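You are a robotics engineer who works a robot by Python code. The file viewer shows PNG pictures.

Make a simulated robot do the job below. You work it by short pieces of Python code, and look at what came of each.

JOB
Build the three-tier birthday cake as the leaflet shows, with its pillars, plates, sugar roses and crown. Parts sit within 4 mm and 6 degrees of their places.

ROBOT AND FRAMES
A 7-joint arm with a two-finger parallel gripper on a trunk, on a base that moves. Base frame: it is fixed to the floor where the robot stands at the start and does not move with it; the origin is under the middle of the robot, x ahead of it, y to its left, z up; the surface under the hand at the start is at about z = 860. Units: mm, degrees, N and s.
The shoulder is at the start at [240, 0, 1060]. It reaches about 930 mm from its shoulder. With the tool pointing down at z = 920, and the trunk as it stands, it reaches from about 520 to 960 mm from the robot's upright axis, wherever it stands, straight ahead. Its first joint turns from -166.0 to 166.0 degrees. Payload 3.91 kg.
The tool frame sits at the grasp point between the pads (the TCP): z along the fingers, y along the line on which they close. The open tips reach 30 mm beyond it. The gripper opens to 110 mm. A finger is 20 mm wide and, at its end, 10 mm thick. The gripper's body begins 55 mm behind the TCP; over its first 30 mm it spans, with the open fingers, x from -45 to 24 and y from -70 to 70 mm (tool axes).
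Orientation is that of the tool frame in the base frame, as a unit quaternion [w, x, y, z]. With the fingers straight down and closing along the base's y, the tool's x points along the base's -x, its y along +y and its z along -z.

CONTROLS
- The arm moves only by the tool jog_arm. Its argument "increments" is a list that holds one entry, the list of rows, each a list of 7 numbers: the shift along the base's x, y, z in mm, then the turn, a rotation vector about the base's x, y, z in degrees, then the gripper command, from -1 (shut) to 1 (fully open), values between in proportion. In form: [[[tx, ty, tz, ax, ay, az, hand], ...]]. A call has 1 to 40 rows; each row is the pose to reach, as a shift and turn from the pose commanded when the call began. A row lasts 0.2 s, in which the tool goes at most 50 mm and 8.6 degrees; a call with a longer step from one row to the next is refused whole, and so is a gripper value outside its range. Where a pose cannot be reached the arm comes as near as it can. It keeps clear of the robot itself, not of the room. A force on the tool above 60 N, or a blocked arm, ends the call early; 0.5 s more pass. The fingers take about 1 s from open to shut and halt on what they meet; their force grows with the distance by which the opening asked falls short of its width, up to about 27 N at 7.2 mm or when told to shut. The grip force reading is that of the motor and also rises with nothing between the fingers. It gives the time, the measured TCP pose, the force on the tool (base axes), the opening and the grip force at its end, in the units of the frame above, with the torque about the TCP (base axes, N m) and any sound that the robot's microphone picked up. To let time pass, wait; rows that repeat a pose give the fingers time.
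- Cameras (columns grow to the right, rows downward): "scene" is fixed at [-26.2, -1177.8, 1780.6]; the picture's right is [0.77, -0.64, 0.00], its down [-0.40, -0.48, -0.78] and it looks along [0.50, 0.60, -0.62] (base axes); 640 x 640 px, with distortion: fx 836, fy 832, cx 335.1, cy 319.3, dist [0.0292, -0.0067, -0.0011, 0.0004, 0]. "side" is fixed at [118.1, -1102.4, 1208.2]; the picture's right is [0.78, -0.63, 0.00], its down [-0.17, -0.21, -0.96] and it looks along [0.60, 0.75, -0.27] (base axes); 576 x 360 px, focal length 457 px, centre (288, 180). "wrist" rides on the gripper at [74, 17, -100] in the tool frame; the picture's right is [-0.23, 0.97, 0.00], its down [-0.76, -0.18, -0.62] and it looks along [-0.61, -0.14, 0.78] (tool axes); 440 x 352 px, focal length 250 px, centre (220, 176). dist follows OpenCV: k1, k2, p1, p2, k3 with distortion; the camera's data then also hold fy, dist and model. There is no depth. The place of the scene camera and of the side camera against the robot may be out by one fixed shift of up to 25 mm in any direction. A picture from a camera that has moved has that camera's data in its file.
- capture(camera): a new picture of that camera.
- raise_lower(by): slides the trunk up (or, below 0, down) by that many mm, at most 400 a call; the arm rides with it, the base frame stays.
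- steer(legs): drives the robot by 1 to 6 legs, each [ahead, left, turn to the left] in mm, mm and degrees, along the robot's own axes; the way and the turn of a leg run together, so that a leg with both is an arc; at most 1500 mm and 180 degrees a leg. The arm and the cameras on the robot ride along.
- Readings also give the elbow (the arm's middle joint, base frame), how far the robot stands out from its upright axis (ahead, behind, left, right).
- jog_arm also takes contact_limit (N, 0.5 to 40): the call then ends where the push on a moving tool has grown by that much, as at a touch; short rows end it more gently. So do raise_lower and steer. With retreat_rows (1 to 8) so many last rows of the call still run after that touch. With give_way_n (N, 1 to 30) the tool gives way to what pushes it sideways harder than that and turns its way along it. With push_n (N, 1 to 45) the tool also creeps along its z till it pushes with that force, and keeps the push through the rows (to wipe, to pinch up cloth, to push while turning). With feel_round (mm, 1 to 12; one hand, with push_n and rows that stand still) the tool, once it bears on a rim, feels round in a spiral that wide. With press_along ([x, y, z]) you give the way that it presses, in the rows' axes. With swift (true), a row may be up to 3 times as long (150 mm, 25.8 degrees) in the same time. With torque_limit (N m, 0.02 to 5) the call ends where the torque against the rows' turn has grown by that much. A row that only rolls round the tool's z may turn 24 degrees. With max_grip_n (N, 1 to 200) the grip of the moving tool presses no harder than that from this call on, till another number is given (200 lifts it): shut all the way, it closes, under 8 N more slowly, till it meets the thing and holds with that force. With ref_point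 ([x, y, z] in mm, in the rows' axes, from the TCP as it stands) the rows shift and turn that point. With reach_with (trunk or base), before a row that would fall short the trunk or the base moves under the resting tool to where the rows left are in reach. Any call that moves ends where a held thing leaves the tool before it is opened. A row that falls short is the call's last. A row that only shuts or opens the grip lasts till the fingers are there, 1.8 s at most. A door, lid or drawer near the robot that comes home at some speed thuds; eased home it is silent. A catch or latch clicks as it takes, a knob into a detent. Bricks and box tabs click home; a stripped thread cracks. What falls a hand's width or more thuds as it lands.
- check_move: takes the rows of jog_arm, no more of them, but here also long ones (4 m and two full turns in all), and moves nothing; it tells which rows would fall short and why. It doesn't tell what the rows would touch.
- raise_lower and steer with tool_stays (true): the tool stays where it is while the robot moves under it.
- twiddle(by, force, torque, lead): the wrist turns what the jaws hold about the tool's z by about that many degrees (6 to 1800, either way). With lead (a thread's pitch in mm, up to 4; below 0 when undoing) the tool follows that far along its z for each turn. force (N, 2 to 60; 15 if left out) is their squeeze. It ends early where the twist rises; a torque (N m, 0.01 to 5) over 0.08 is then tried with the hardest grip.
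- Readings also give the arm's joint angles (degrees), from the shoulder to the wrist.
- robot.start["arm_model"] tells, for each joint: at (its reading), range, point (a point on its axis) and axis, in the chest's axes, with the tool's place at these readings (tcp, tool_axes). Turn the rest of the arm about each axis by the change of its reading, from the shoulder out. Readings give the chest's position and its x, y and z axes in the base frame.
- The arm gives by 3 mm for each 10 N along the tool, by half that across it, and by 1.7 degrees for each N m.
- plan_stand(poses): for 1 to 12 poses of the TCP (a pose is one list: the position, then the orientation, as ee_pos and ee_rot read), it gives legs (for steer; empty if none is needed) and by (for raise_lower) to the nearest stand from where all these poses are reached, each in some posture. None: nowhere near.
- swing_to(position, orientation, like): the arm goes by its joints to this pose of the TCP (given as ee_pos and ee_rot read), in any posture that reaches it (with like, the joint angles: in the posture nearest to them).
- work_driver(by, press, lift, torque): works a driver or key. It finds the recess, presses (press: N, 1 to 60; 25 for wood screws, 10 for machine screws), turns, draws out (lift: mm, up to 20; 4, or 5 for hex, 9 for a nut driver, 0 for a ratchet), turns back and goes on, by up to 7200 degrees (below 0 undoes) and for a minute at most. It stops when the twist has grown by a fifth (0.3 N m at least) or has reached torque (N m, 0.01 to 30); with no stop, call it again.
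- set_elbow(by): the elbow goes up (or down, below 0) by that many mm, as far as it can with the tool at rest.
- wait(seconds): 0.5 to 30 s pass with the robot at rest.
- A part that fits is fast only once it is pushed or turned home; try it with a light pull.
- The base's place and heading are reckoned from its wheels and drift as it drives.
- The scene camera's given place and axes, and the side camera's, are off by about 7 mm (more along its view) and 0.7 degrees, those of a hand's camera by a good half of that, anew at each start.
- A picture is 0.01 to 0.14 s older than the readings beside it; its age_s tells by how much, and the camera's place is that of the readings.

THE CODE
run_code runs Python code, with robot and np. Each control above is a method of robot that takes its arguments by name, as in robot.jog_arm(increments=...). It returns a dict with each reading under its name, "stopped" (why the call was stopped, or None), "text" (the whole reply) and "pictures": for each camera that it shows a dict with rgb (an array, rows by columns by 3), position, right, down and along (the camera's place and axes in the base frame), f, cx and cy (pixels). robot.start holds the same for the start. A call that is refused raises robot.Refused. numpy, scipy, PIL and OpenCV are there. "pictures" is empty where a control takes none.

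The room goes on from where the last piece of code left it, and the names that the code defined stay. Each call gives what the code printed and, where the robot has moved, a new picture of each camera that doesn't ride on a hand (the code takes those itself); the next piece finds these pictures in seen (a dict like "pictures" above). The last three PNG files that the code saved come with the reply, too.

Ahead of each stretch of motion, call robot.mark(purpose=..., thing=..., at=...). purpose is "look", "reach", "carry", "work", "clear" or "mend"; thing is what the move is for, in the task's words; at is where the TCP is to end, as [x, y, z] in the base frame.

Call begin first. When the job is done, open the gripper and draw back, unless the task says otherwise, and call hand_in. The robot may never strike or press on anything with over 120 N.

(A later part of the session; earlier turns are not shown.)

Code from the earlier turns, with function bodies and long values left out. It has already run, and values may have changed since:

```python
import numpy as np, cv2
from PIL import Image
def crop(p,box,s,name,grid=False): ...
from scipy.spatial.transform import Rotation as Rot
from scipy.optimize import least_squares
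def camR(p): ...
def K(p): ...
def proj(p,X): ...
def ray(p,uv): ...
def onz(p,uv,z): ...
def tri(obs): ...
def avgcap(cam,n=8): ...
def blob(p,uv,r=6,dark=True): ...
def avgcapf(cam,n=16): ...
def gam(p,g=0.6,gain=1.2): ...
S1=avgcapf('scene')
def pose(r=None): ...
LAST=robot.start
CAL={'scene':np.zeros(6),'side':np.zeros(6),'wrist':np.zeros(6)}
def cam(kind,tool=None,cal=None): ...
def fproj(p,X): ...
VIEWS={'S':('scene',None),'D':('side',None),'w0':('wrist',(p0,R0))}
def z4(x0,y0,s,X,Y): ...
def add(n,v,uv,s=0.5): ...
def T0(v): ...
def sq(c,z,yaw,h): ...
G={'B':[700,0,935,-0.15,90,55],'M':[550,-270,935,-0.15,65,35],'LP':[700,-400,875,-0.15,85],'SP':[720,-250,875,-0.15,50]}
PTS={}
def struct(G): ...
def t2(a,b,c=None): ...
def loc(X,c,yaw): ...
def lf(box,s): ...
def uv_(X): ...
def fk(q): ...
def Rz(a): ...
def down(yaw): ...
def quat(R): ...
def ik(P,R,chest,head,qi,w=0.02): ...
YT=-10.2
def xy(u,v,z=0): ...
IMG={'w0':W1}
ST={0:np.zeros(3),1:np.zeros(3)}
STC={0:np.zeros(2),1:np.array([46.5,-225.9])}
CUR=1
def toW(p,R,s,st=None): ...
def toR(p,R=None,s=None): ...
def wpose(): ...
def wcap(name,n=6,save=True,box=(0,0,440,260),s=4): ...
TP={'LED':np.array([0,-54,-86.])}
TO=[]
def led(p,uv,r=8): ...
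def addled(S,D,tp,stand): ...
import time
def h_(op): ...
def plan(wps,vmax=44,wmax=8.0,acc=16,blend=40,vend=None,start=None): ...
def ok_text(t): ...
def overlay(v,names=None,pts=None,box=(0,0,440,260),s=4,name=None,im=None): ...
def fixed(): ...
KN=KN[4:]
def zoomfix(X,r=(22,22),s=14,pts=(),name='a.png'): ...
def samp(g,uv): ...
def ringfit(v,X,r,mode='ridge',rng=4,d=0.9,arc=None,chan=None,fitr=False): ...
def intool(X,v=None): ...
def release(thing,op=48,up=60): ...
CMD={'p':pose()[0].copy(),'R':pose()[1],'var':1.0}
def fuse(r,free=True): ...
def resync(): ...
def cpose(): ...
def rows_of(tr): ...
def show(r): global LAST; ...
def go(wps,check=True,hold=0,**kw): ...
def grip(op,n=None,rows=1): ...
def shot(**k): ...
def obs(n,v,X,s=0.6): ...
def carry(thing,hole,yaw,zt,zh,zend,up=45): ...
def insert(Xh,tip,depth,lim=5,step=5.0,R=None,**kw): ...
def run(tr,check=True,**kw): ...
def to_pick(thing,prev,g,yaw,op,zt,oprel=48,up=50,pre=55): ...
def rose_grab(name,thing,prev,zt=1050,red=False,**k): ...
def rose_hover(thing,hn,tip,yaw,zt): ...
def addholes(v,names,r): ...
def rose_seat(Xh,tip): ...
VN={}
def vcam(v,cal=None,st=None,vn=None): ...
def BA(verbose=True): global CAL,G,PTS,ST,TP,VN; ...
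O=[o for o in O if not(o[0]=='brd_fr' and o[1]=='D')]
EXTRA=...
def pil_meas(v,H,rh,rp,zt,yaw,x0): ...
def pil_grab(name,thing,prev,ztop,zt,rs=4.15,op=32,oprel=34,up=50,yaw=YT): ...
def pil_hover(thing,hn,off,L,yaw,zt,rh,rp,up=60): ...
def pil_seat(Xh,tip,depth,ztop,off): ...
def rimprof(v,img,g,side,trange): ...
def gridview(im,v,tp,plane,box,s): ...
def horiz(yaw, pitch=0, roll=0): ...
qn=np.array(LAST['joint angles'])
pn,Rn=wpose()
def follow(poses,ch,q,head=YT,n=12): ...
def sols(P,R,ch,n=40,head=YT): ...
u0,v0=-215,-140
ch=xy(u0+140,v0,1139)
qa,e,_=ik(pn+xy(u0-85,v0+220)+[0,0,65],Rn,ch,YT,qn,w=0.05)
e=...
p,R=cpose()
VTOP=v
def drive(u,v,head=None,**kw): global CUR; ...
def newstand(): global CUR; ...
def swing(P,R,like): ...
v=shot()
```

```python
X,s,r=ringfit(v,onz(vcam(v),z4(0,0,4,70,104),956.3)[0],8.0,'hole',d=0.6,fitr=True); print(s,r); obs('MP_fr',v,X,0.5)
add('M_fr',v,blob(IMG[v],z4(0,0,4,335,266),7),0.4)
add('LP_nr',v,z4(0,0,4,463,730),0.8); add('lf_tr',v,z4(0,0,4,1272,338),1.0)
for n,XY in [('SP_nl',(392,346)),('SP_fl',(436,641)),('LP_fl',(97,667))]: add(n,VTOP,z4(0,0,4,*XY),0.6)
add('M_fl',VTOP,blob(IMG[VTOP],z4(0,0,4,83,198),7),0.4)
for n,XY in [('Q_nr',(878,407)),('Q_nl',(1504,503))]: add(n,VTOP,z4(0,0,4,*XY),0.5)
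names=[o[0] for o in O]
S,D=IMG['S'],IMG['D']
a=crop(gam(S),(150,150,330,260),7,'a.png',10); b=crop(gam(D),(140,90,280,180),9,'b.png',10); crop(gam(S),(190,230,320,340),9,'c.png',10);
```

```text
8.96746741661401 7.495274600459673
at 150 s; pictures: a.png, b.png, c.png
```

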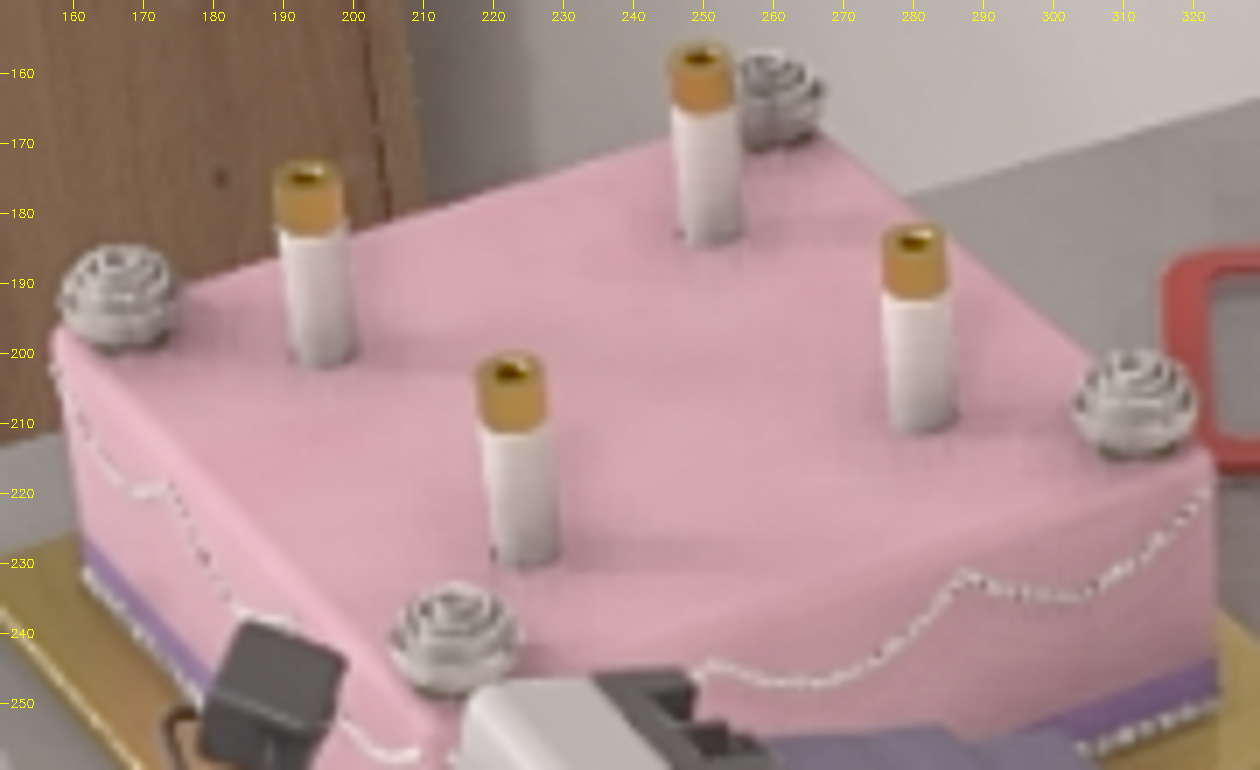

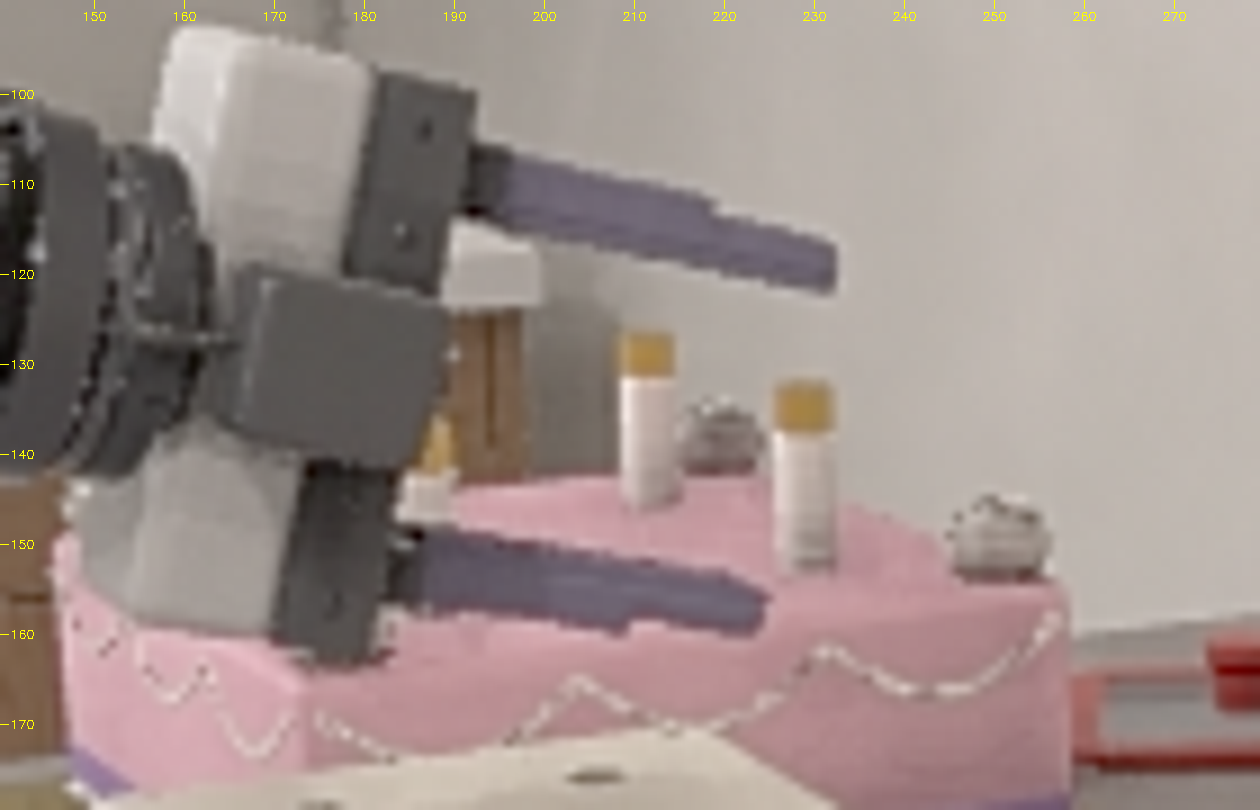

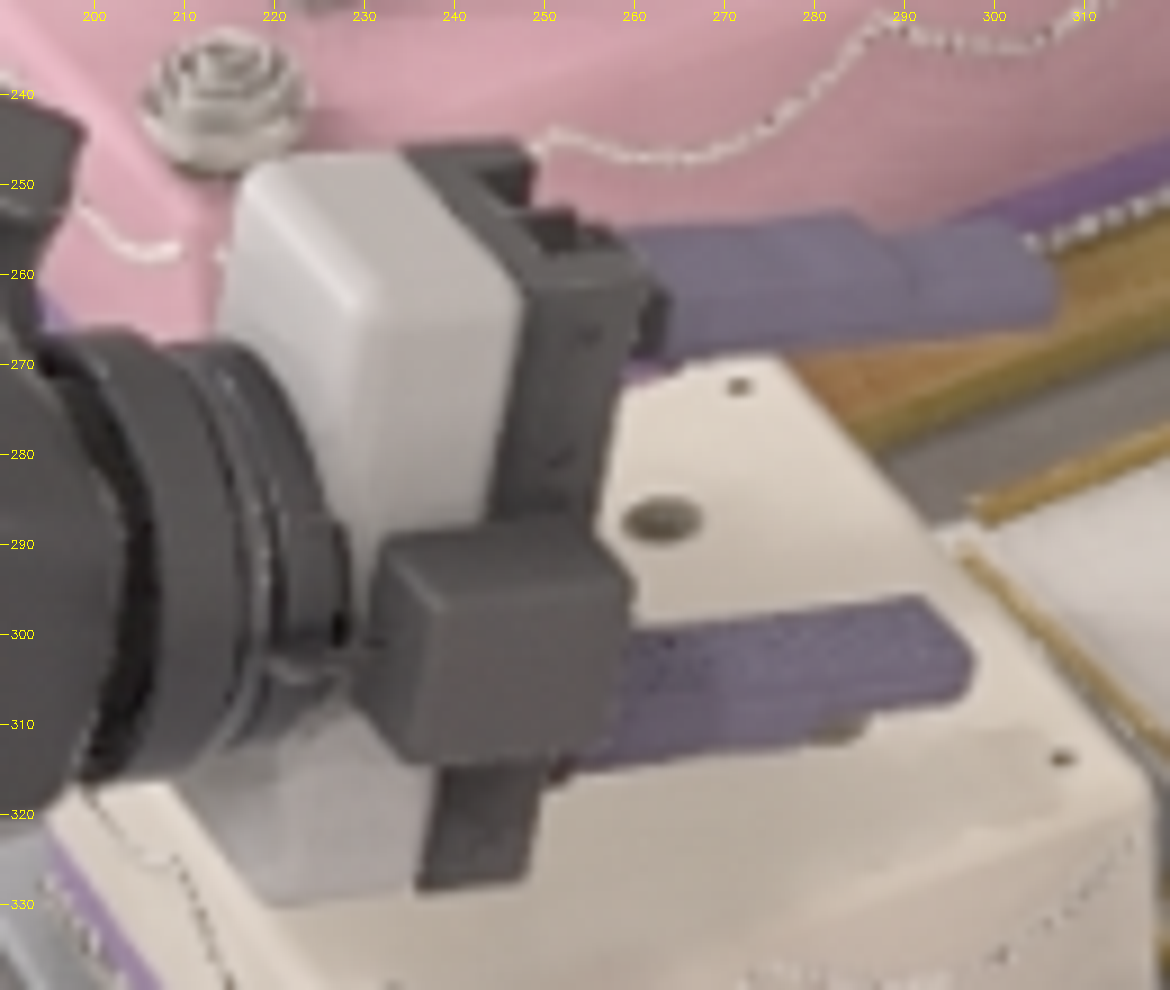

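```python
import inspect
TF={}
def addtool(pt,vw,uv):
    n='tf%d'%len(TF); TF[n]=np.array(pt,float); TO.append((n,vw,pose(),CUR,np.array(uv,float),0.7))
hf=60.2/2+1
addtool((10,-hf,30),'S',(291.6,295.6)); addtool((-10,-hf,30),'S',(297.6,302.7)); addtool((-10,hf,30),'D',(232.3,122.1)); addtool((-10,-hf,30),'D',(224.6,156.3))
G['Q']=np.r_[G['B'][:2],1011,G['B'][3],60]
for n,XY in [('Q_nl',(306,175)),('Q_fl',(700,57)),('Q_fr',(913,240)),('Q_nr',(512,371))]: add(n,'S',z4(150,150,7,*XY),0.4)
add('Q_fl','D',z4(140,90,9,647,334),0.5); add('Q_fr','D',z4(140,90,9,803,384),0.5)
G['Tc']=np.r_[PTS['T'][:2],883,np.radians(-10),48]
add('Tc_fl',v,z4(0,0,4,262,718),0.8); add('Tc_fr','S',(357.7,425.3),0.7); add('Tc_fr','D',(270.7,253.7),0.7)
G['Mc']=np.r_[G['M'][:2],883,G['M'][3],80]
add('Mc_nr','S',(233.3,382.6),0.7); add('Mc_nr','D',(170.7,233.8),0.7); add('Mc_fr','S',(321.3,350.3),0.7); add('Mc_nl','w0',(181,39.5),0.8); add('Mc_fl',VTOP,z4(0,0,4,324,207),0.7)
EXTRA+= [lambda cal,g,P: (g['Q'][[0,1,3,4]]-g['B'][[0,1,3,5]])/[0.4,0.4,0.005,0.3], lambda cal,g,P: (g['Q'][2]-1011.2)/0.5,
         lambda cal,g,P: (g['Tc'][:2]-P['T'][:2])/0.1, lambda cal,g,P: (g['Mc'][[0,1,3]]-g['M'][[0,1,3]])/[0.1,0.1,0.001]]
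def BA(verbose=True):
    global CAL,G,PTS,ST,TP,VN
    sp=struct(G)
    names=sorted({o[0] for o in O if o[0] not in sp})
    for n in names:
        if n not in PTS:
            ob=[(vcam(o[1]),o[2]) for o in O if o[0]==n]
            PTS[n]=tri(ob)[0] if len(ob)>1 else onz(*ob[0],900)[0]
    sts=[s for s in ST if s!=0]
    byv={v:[o for o in O if o[1]==v] for v in VIEWS}; byv={v:o for v,o in byv.items() if o}
    wv=[v for v in byv if v[0]=='w']
    A={v:([o[0] for o in os],np.array([o[2] for o in os]),np.array([o[3] for o in os])[:,None]) for v,os in byv.items()}
    x0=np.concatenate([CAL['scene'],CAL['side'],CAL['wrist']]+[ST[s] for s in sts]+[TP[k] for k in TP]+[VN.get(v,np.zeros(6)) for v in wv]+[np.array(G[g],float) for g in G]+[PTS[n] for n in names])
    def un(x):
        cal={'scene':x[:6],'side':x[6:12],'wrist':x[12:18]}; i=18; g2={}; st={0:np.zeros(3)}; tp={}; vn={}
        for s in sts: st[s]=x[i:i+3]; i+=3
        for k in TP: tp[k]=x[i:i+3]; i+=3
        for v in wv: vn[v]=x[i:i+6]; i+=6
        for g in G: g2[g]=x[i:i+len(G[g])]; i+=len(G[g])
        P=struct(g2)
        for n in names: P[n]=x[i:i+3]; i+=3
        return cal,g2,P,st,tp,vn
    cache={}
    def cc(key,fn):
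        if key not in cache:
            if len(cache)>5000: cache.clear()
            cache[key]=fn()
        return cache[key]
    def res(x):
        cal,g2,P,st,tp,vn=un(x); r=[]
        sb=b''.join(st[s].tobytes() for s in st)
        C={v:cc((v,cal[VIEWS[v][0]].tobytes(),sb,vn[v].tobytes() if v in vn else b''),lambda:vcam(v,cal,st,vn)) for v in byv}
        for v,(ns,uv,sg) in A.items(): r.append(((fproj(C[v],np.array([P[n] for n in ns]))-uv)/sg).ravel())
        cw=cc(('k',cal['wrist'].tobytes()),lambda:vcam('w0',cal,st))
        for X,v,uv,s in KN: r.append((fproj(C[v] if v!='w0' else cw,X)[0]-uv)/s)
        for i,(n,v,t,s,uv,sg) in enumerate(TO):
            p,M=cc((i,sb),lambda:(lambda a:(a[0],a[1].as_matrix()))(toW(*t,s,st))); r.append((fproj(C[v],p+M@(tp[n] if n in tp else TF[n]))[0]-uv)/0.7)
        r+= [cal['scene'][:3]/16,cal['side'][:3]/16,cal['scene'][3:]/0.6,cal['side'][3:]/0.6,cal['wrist'][:3]/4,cal['wrist'][3:]/0.35]+[st[s]/[15,15,1.5] for s in sts]+[vn[v]/[.8,.8,.6,.12,.12,.12] for v in wv]
        for e in EXTRA: r.append(np.atleast_1d(e(cal,g2,P)))
        return np.concatenate(r)
    s=least_squares(res,x0,loss='soft_l1',f_scale=2,x_scale='jac',max_nfev=14)
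    CAL,G,P,ST,TP,VN=un(s.x); PTS.update(P)
    if verbose:
        print('cost',s.cost,len(s.fun))
        for k in CAL: print(k,CAL[k].round(2))
        print({k:v.round(2) for k,v in ST.items()},TP)
        print({k:v.round(1).tolist() for k,v in list(VN.items())[-4:]})
        for g in G: print(g,G[g].round(1),'yaw',np.degrees(G[g][3]).round(2))
        for o in O:
            e=fproj(vcam(o[1],vn=VN),PTS[o[0]])[0]-o[2]
            if np.abs(e).max()>2.5*o[3]: print('out',o[0],o[1],e.round(1))
        for n,v,t,s,uv,sg in TO[-6:]:
            p,R=toW(*t,s); print(n,v,(fproj(vcam(v),p+R.apply(TP[n] if n in TP else TF[n]))[0]-uv).round(1),end='; ')
        print()
    return names
t=time.time(); BA(); print(time.time()-t)
for n in ('LP_nl','LP_nr','Tc_fl','Tc_nl','Mc_fr','Mc_nr','Mc_nl','mat_nl','mat_fl','mat_nr'): print(n,Rz(-YT).apply(PTS[n]).round(1))
print(uv_(wpose()[0]))
```

```text
cost 62.24633470509614 612
scene [-6.3   1.79 12.77 -0.44  0.91 -0.18]
side [-4.42 -2.26  3.24  0.32 -0.05 -0.2 ]
wrist [-4.77 -0.79 -0.42  0.04  0.05  0.07]
{0: array([0., 0., 0.]), 1: array([ 1.74, -2.64,  0.28]), 2: array([-5.45, -0.62,  0.1 ])} {'LED': array([ -0.76510132, -56.57193315, -88.0887414 ])}
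{'w17': [0.4, 0.9, 0.6, 0.0, -0.1, 0.1], 'w18': [0.9, 0.1, 0.5, 0.0, 0.0, 0.1], 'w32': [0.4, 1.1, 0.5, -0.0, -0.0, -0.0], 'w33': [0.3, -0.1, 0.0, 0.0, 0.0, 0.0]}
B [700.   -0.  956.5  -0.1 101.   60. ] yaw -6.71
M [ 541.6 -271.4  956.4   -0.2   65.1   34. ] yaw -10.25
LP [ 700.4 -416.3  881.    -0.2   86.8] yaw -8.78
SP [ 721.5 -259.8  881.6   -0.1   54.4] yaw -6.33
Q [ 700.3   -0.7 1011.2   -0.1   59.9] yaw -6.78
Tc [ 505.  -473.1  881.9   -0.2   47.5] yaw -10.29
Mc [ 541.7 -271.4  883.6   -0.2   79.7] yaw -10.25
LED S [0.1 0. ]; LED D [-0.1 -0. ]; tf0 S [-0. -0.]; tf1 S [ 0.4 -0.1]; tf2 D [-0.4  0.2]; tf3 D [ 0.4 -0.9]; 
13.923006772994995
LP_nl [ 674.1 -201.1  881. ]
LP_nr [ 678.4 -374.7  881. ]
Tc_fl [ 628.4 -328.8  881.9]
Tc_nl [ 533.4 -328.7  881.9]
Mc_fr [ 660.8 -251.   883.6]
Mc_nr [ 501.4 -250.9  883.6]
Mc_nl [501.5 -91.4 883.6]
mat_nl [496.6 -56.1 864.9]
mat_fl [867.5 -56.6 863.8]
mat_nr [ 497.3 -715.9  866. ]
[[ 583. -279. 1070.]]
at 150 s; pictures: none, as the robot has not moved
```

```python
TH=13.5; RH=horiz(YT,TH)
def UV(X): return Rz(-YT).apply(X)
go([(xy(635,-279.5,1040),RH,110,30),(xy(648,-279.5,985),None,None,20),(xy(648,-279.5,950),None,None)],vmax=24,acc=10,vend=5)
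v=shot(); overlay(v,list(PTS),box=(0,0,440,260),s=4); S,D=fixed(); p,R=wpose(); print(UV(p))
zoomfix(p+R.apply([0,-20,-20]),r=(60,55),s=7,pts=[p+R.apply([sx,-55,30]) for sx in(-10,10)])
```

```text
t 152.0 F [0.3, 0.9, -0.5] T [0.01, 0.0, 0.0] open 110.1 ff 0.0 q [-37.3, 84.4, 108.3, 110.1, 1.7, -73.1, -11.7] elb [339.4, -11.8, 1098.7]
   rows 9 world [ 589.4 -390.5  949.1] err [ 1.1 -0.7 -0.9] [0.2  0.2  0.11]
[ 649.18965029 -279.95097187  949.1       ]
at 152 s; pictures: scene, side, w34.png, a.png
```

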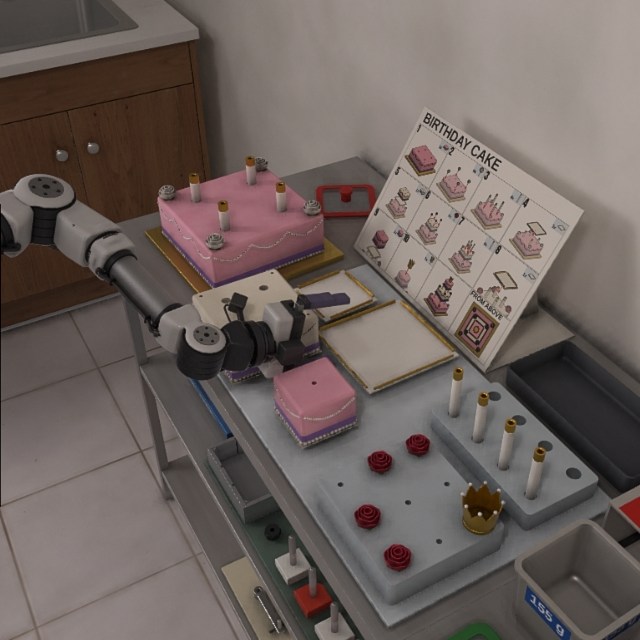

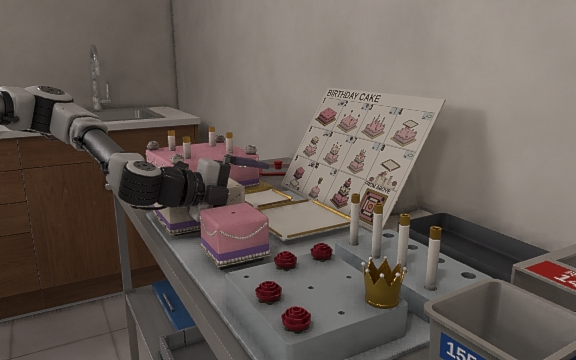

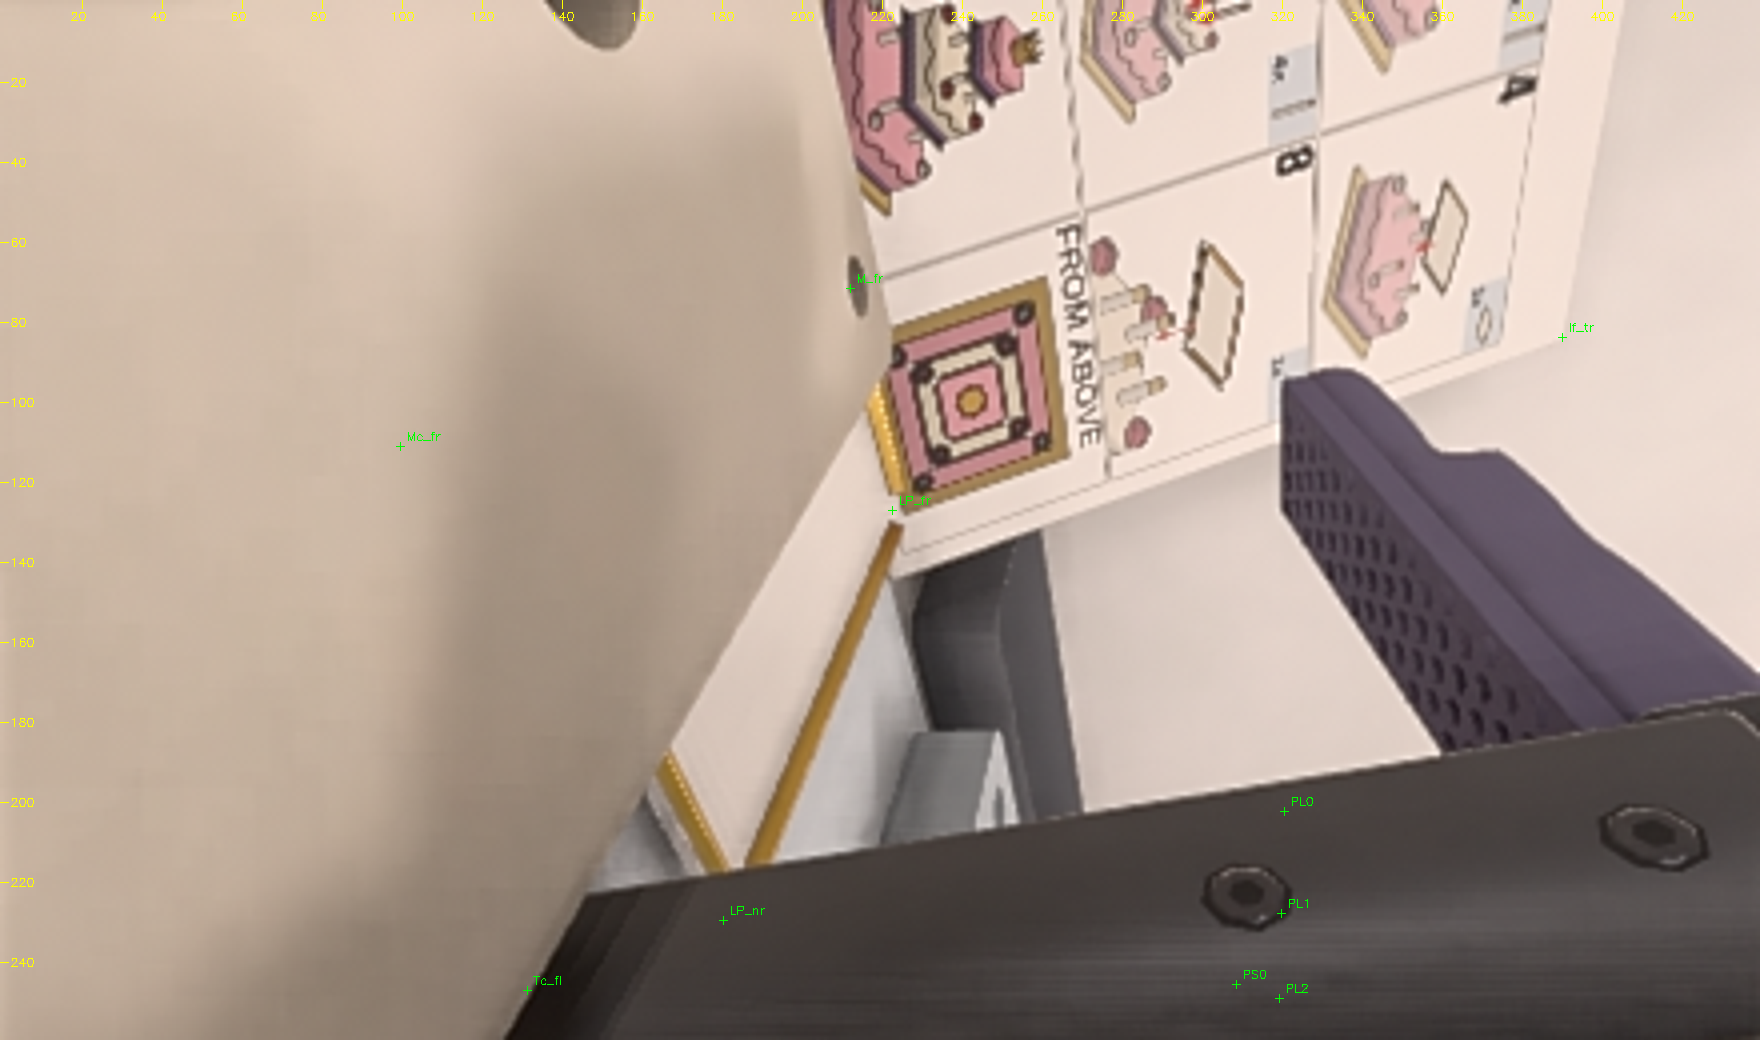

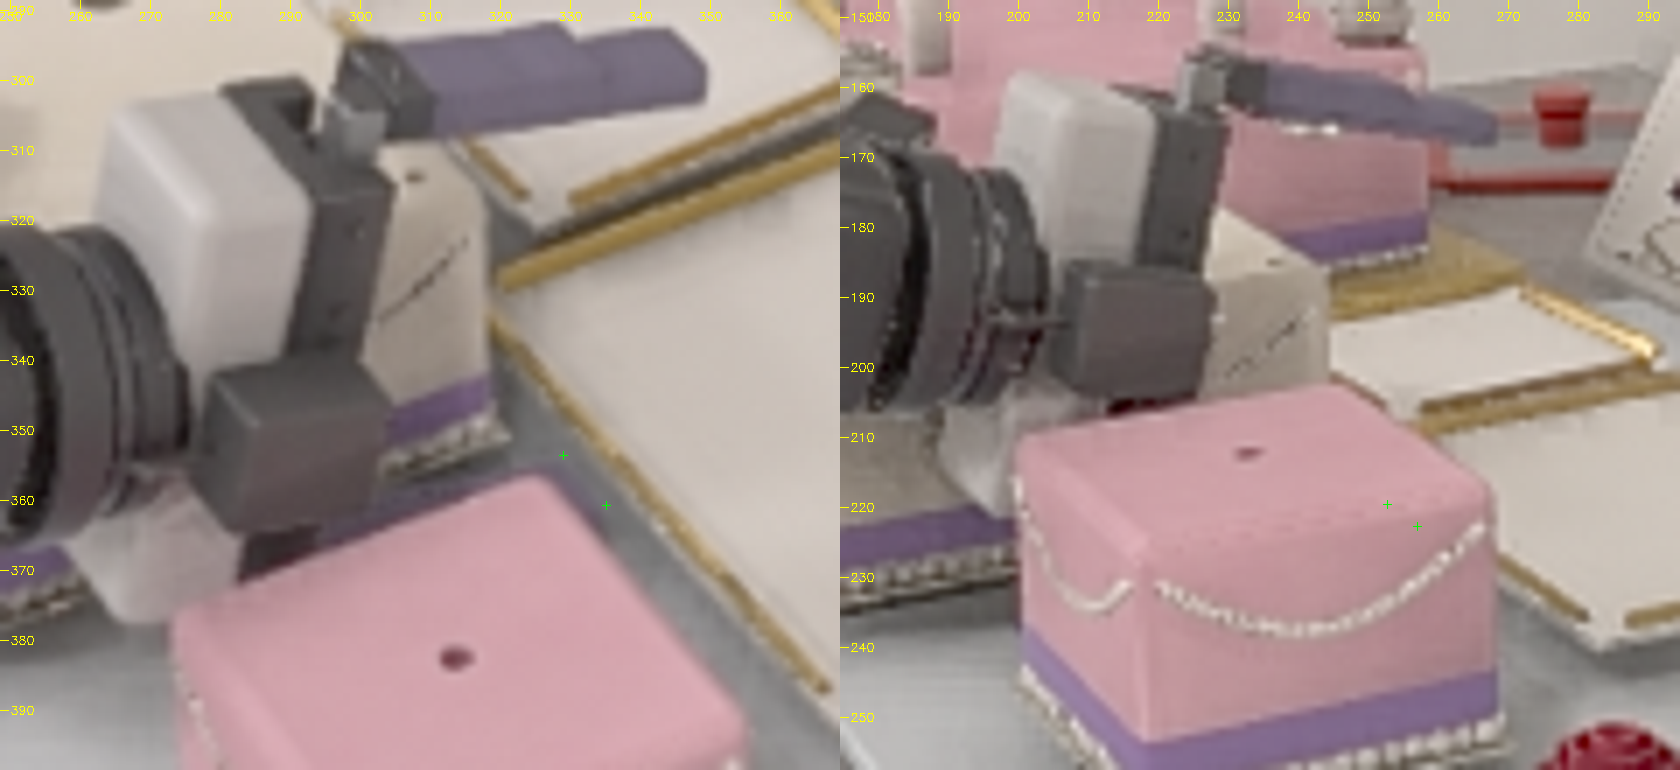

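```python
p,R=cpose()
run([(p+[0,0,-d],R,1.0) for d in (4,8,11,13,15,17,19)],contact_limit=3)
print(UV(wpose()[0]),UV(cpose()[0]))
v=shot(); X=blob(IMG[v],fproj(vcam(v),PTS['M_fr'])[0],12); print('M_fr',X,fproj(vcam(v),PTS['M_fr'])); overlay(v,list(PTS),box=(100,0,340,260),s=4)
```

```text
t 153.1 F [0.3, -1.2, 0.0] T [0.0, 0.04, 0.05] open 110.1 ff 0.1 q [-37.1, 84.7, 108.7, 110.0, 1.7, -73.2, -12.3] elb [337.5, -15.2, 1097.3]
    ["stopped in row 3: the force on the tool changed by as much as was asked; the commanded pose now lies on the row's line, as far along as the tool got"]
   rows 7 world [ 588.2 -390.5  946.5] err [-0.4 -0.5 15.8] [0.21 0.2  0.12]
[ 648.0089847 -280.165515   946.5      ] [ 648.36231152 -279.63734482  946.5       ]
M_fr [225.33340124  71.3017215 ] [[219.25546073  68.7396999 ]]
at 153 s; pictures: scene, side, w35.png
```

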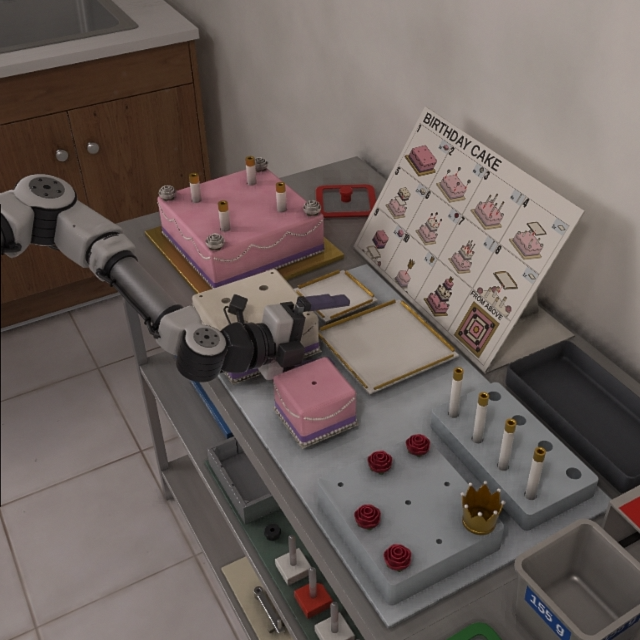

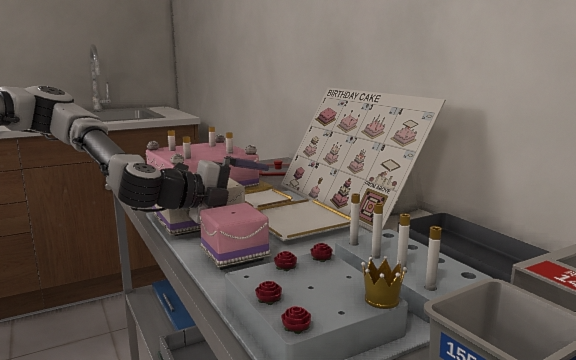

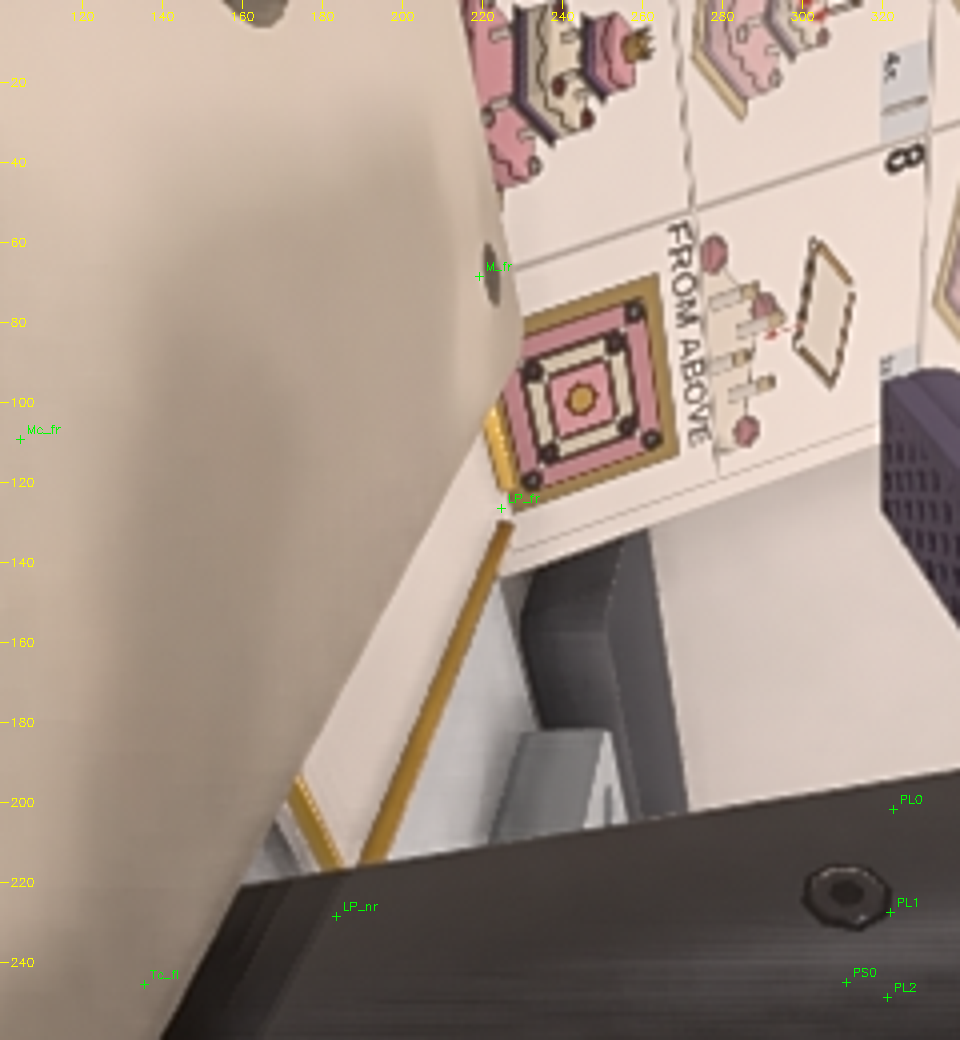

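```python
S=avgcapf('scene',8); D=avgcapf('side',8); IMG['S']=S; IMG['D']=D
crop(gam(S),(165,265,365,400),8,'a.png',10); crop(gam(D),(105,135,285,240),9,'b.png',10)
d=np.abs(S['f32']-S1['f32']).mean(2); Image.fromarray(np.clip(d[250:460,170:470]*6,0,255).astype(np.uint8)).resize((1200,840)).save('c.png')
print(LAST['text'])
```

```text
clock: 153.1
ee_pos: [593.1, -391.3, 946.5]
ee_rot: [0.472, 0.604, 0.504, 0.397]
wrist_force: [0.3, -1.2, 0.0]
wrist_torque: [0.0, 0.04, 0.05]
opening: 110.1
finger_force: 0.1
joint angles: [-37.1, 84.7, 108.7, 110.0, 1.7, -73.2, -12.3]
elbow: [337.5, -15.2, 1097.3]
joints allow a turn about the tool's z of: [230.0, -230.0]
trunk travel left (down, up): [-658.0, 24.0]
robot x, y, heading: [-232.4, -97.1, -11.1]
stands out: [909.0, 340.0, 340.0, 340.0]
chest position: [-94.7, -124.2, 1142.9]
chest axes: [[0.9823, -0.1871, 0.0], [0.1871, 0.9823, 0.0001], [0.0, -0.0001, 1.0]]
stopped in row 3: the force on the tool changed by as much as was asked; the commanded pose now lies on the row's line, as far along as the tool got
at 153 s; pictures: a.png, b.png, c.png
```

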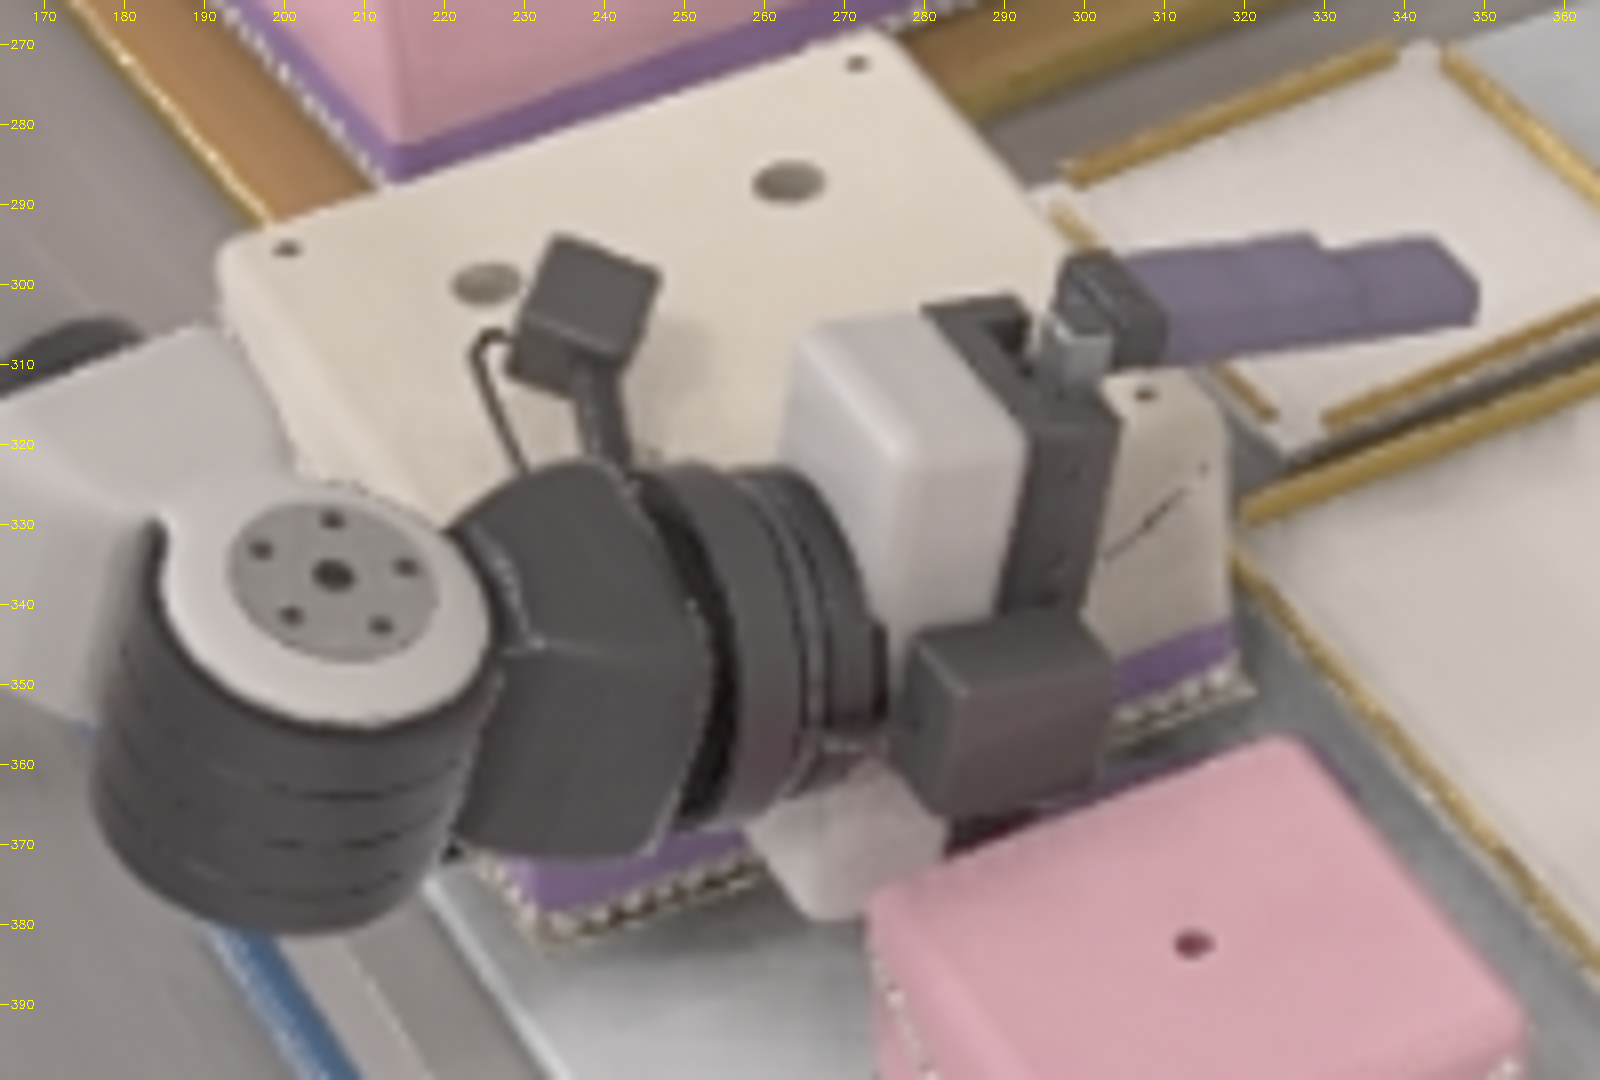

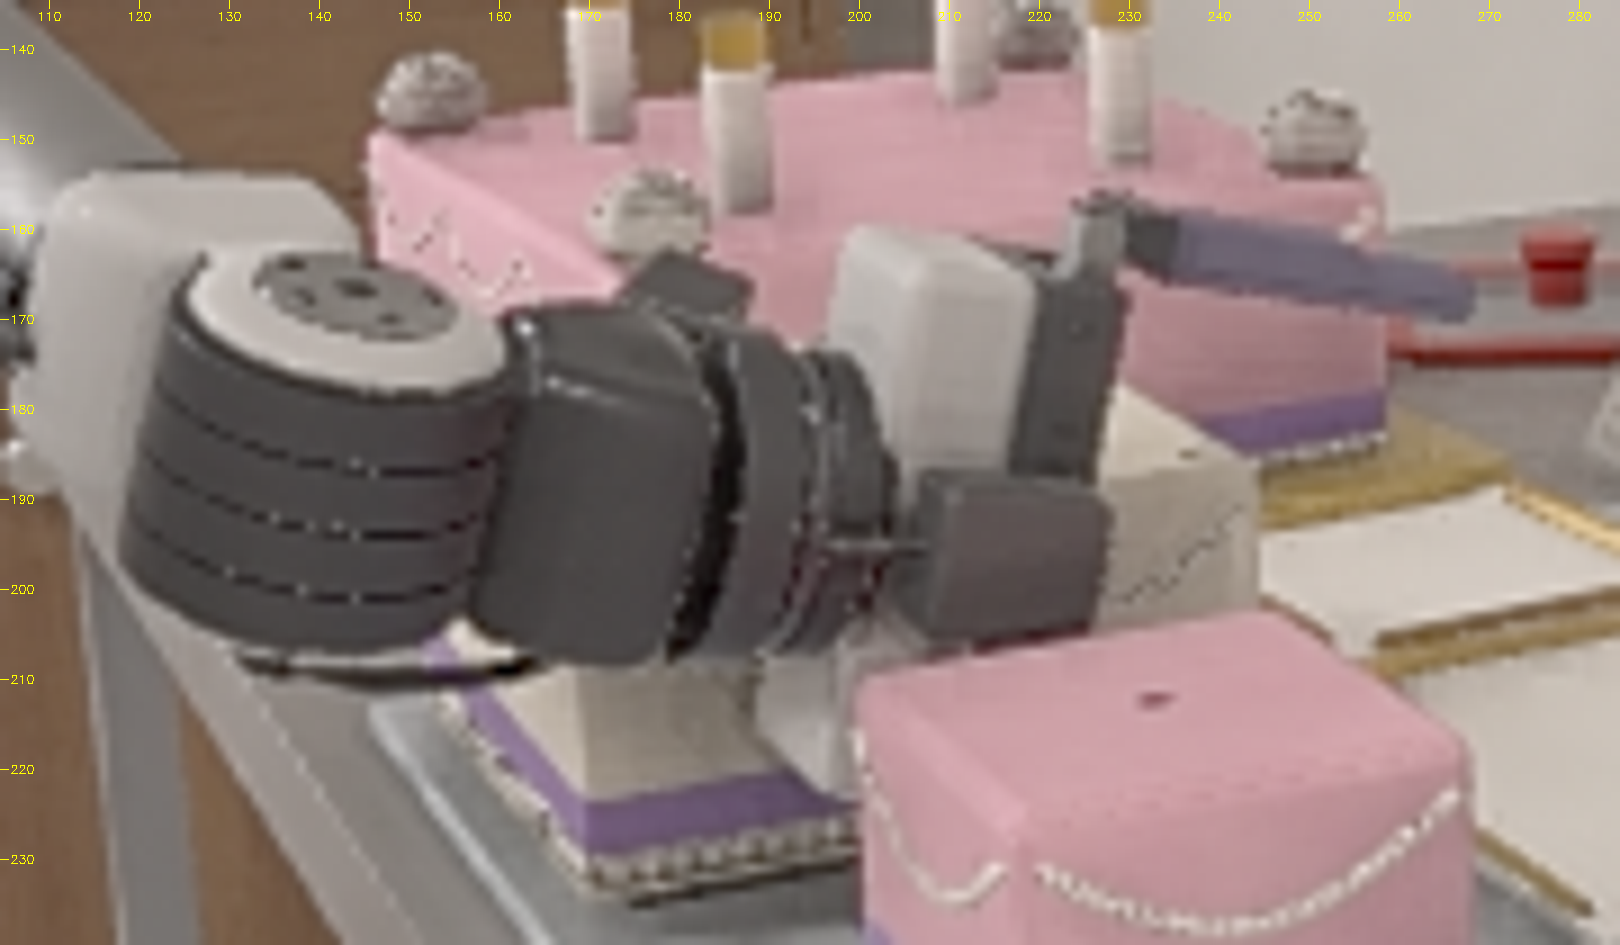

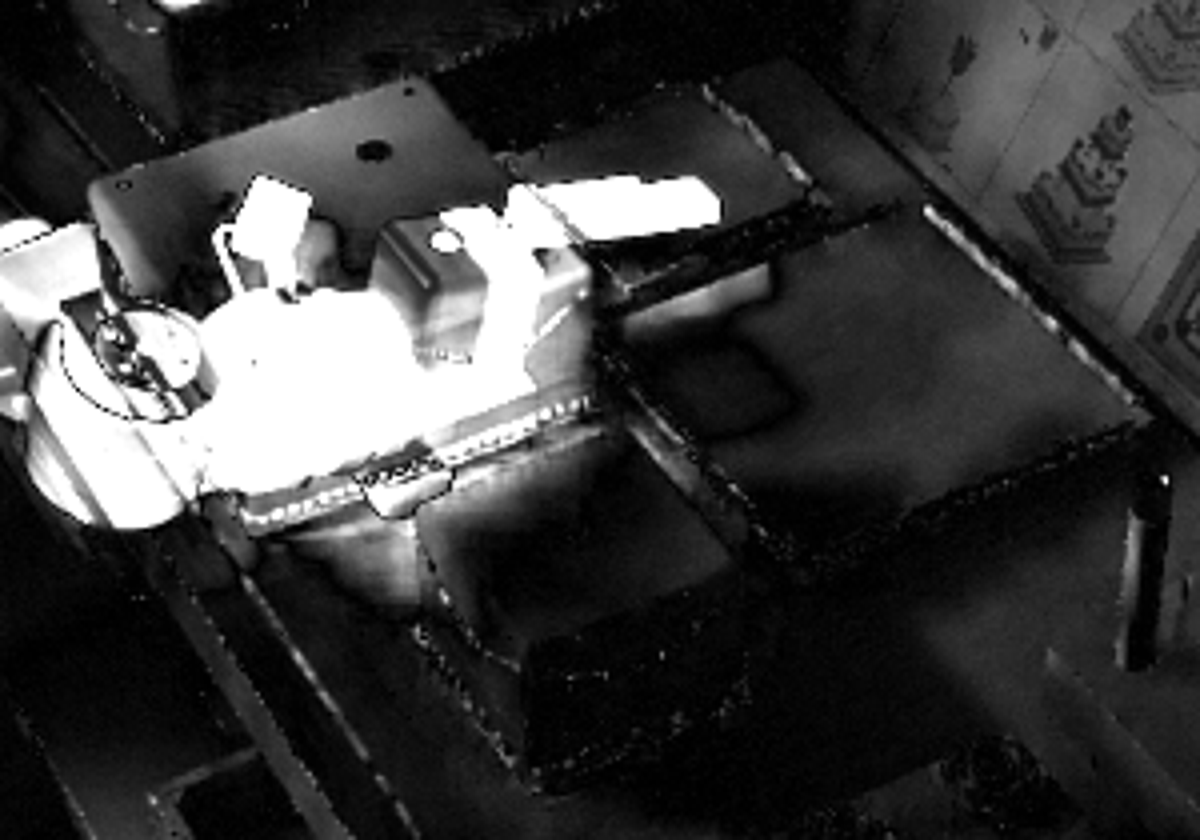

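```python
p,R=cpose()
r=run([(p+[0,0,-1.0],R,1.0),(p+[0,0,-1.5],R,1.0),(p+[0,0,-1.5],R,1.0),(p+[0,0,-1.5],R,1.0),(p+[0,0,-1.5],R,1.0)])
print(UV(wpose()[0]),UV(np.array(r['wrist_force'])),UV(np.array(r['wrist_torque'])))
```

```text
t 154.2 F [0.1, -2.8, 0.9] T [0.11, 0.12, 0.24] open 110.1 ff 0.1 q [-37.1, 84.5, 108.7, 109.9, 1.7, -73.3, -12.2] elb [338.2, -14.4, 1094.9]
    ['mean force: [-0.7, -2.26, 1.91]']
   rows 5 world [ 588.  -390.   945.2] err [-0.6  0.   0.2] [0.1  0.32 0.14]
[ 647.72281413 -279.70932819  945.2       ] [ 0.59425683 -2.73803923  0.9       ] [0.08701135 0.13758279 0.24      ]
at 154 s; pictures: scene, side
```

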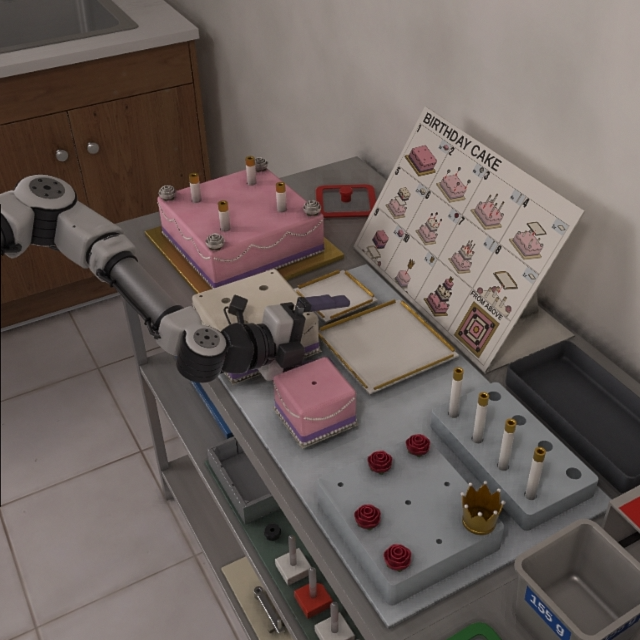

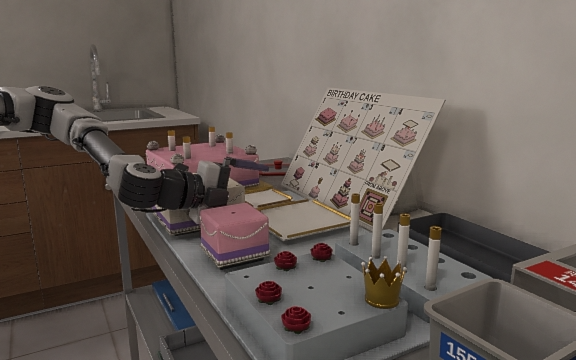

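```python
TH=14; RH=horiz(YT,TH)
tr=[(xy(649,-282.5,946),horiz(YT,13.8),1.0),(xy(650,-284.5,945),RH,1.0)]+[(xy(650,-284.5,z),RH,1.0) for z in (942,939.5,937.5,936,934.5,933,931.5)]
r=run(tr,contact_limit=4)
print(UV(wpose()[0]),UV(np.array(r['wrist_force'])),UV(np.array(r['wrist_torque'])))
```

```text
t 156.1 F [-1.1, 1.6, 2.0] T [0.04, 0.01, -0.01] open 109.9 ff 0.0 q [-36.5, 83.6, 109.1, 109.0, 2.8, -72.8, -12.4] elb [340.4, -17.3, 1093.3]
    ["stopped in row 7: the force on the tool changed by as much as was asked; the commanded pose now lies on the row's line, as far along as the tool got"]
   rows 9 world [ 588.7 -394.7  938.4] err [-0.7  0.4  6.9] [ 0.08 -0.29 -0.12]
[ 649.25182962 -284.20845161  938.4       ] [-1.36595075  1.37991976  2.        ] [ 0.03759698  0.01692535 -0.01      ]
at 156 s; pictures: scene, side
```

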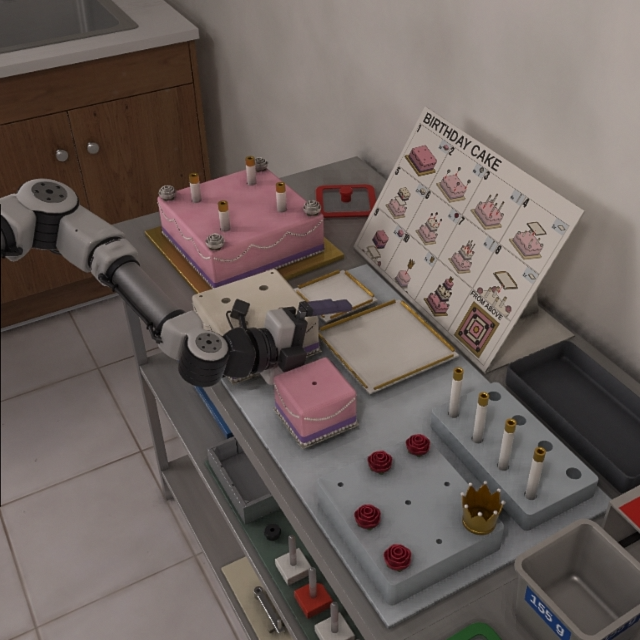

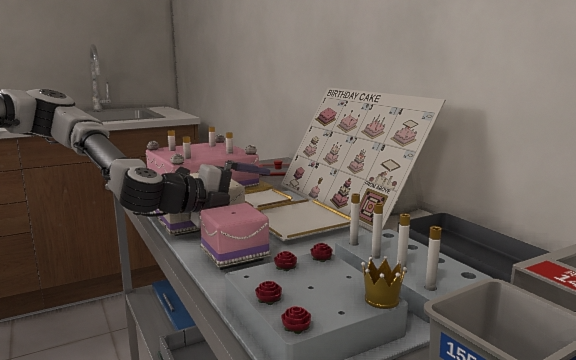

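```python
S_before=avgcapf('scene',8)
p,R=cpose(); u,vv,z=UV(p)
tr=[]
for k,(uu,th) in enumerate([(650,12.5),(651,11),(655,11),(659,11),(663,11),(667,11),(670,11)]):
    tr.append((xy(uu,vv,z-0.8*(14-th)/3),horiz(YT,th),1.0))
r=run(tr,contact_limit=7)
print(UV(wpose()[0]),UV(np.array(r['wrist_force'])),UV(np.array(r['wrist_torque'])))
S=avgcapf('scene',8); D=avgcapf('side',8); IMG['S']=S; IMG['D']=D; v=shot()
def platepts(g,c=None):
    return [PTS[g+'_'+k] for k in('nl','nr','fr','fl')]
p,R=wpose()
zoomfix(xy(730,-290,885),r=(85,60),s=5,pts=platepts('LP')+[p+R.apply([sx,-55,30]) for sx in(-10,10)])
overlay(v,list(PTS),box=(100,0,340,260),s=4)
```

```text
t 157.8 F [-3.4, 0.0, 2.5] T [0.01, 0.18, 0.03] open 109.8 ff 0.1 q [-35.3, 82.5, 109.0, 104.9, 6.1, -71.1, -13.6] elb [341.9, -25.4, 1085.2]
    ['the wrist leant on something, up to 5 N']
   rows 7 world [ 606.2 -398.9  938.1] err [-2.9 -0.2  0.5] [-0.21  0.14  0.23]
[ 667.22077049 -285.21202732  938.1       ] [-3.34626507 -0.60208812  2.5       ] [-0.0220333   0.17892606  0.03      ]
at 158 s; pictures: scene, side, a.png, w36.png
```

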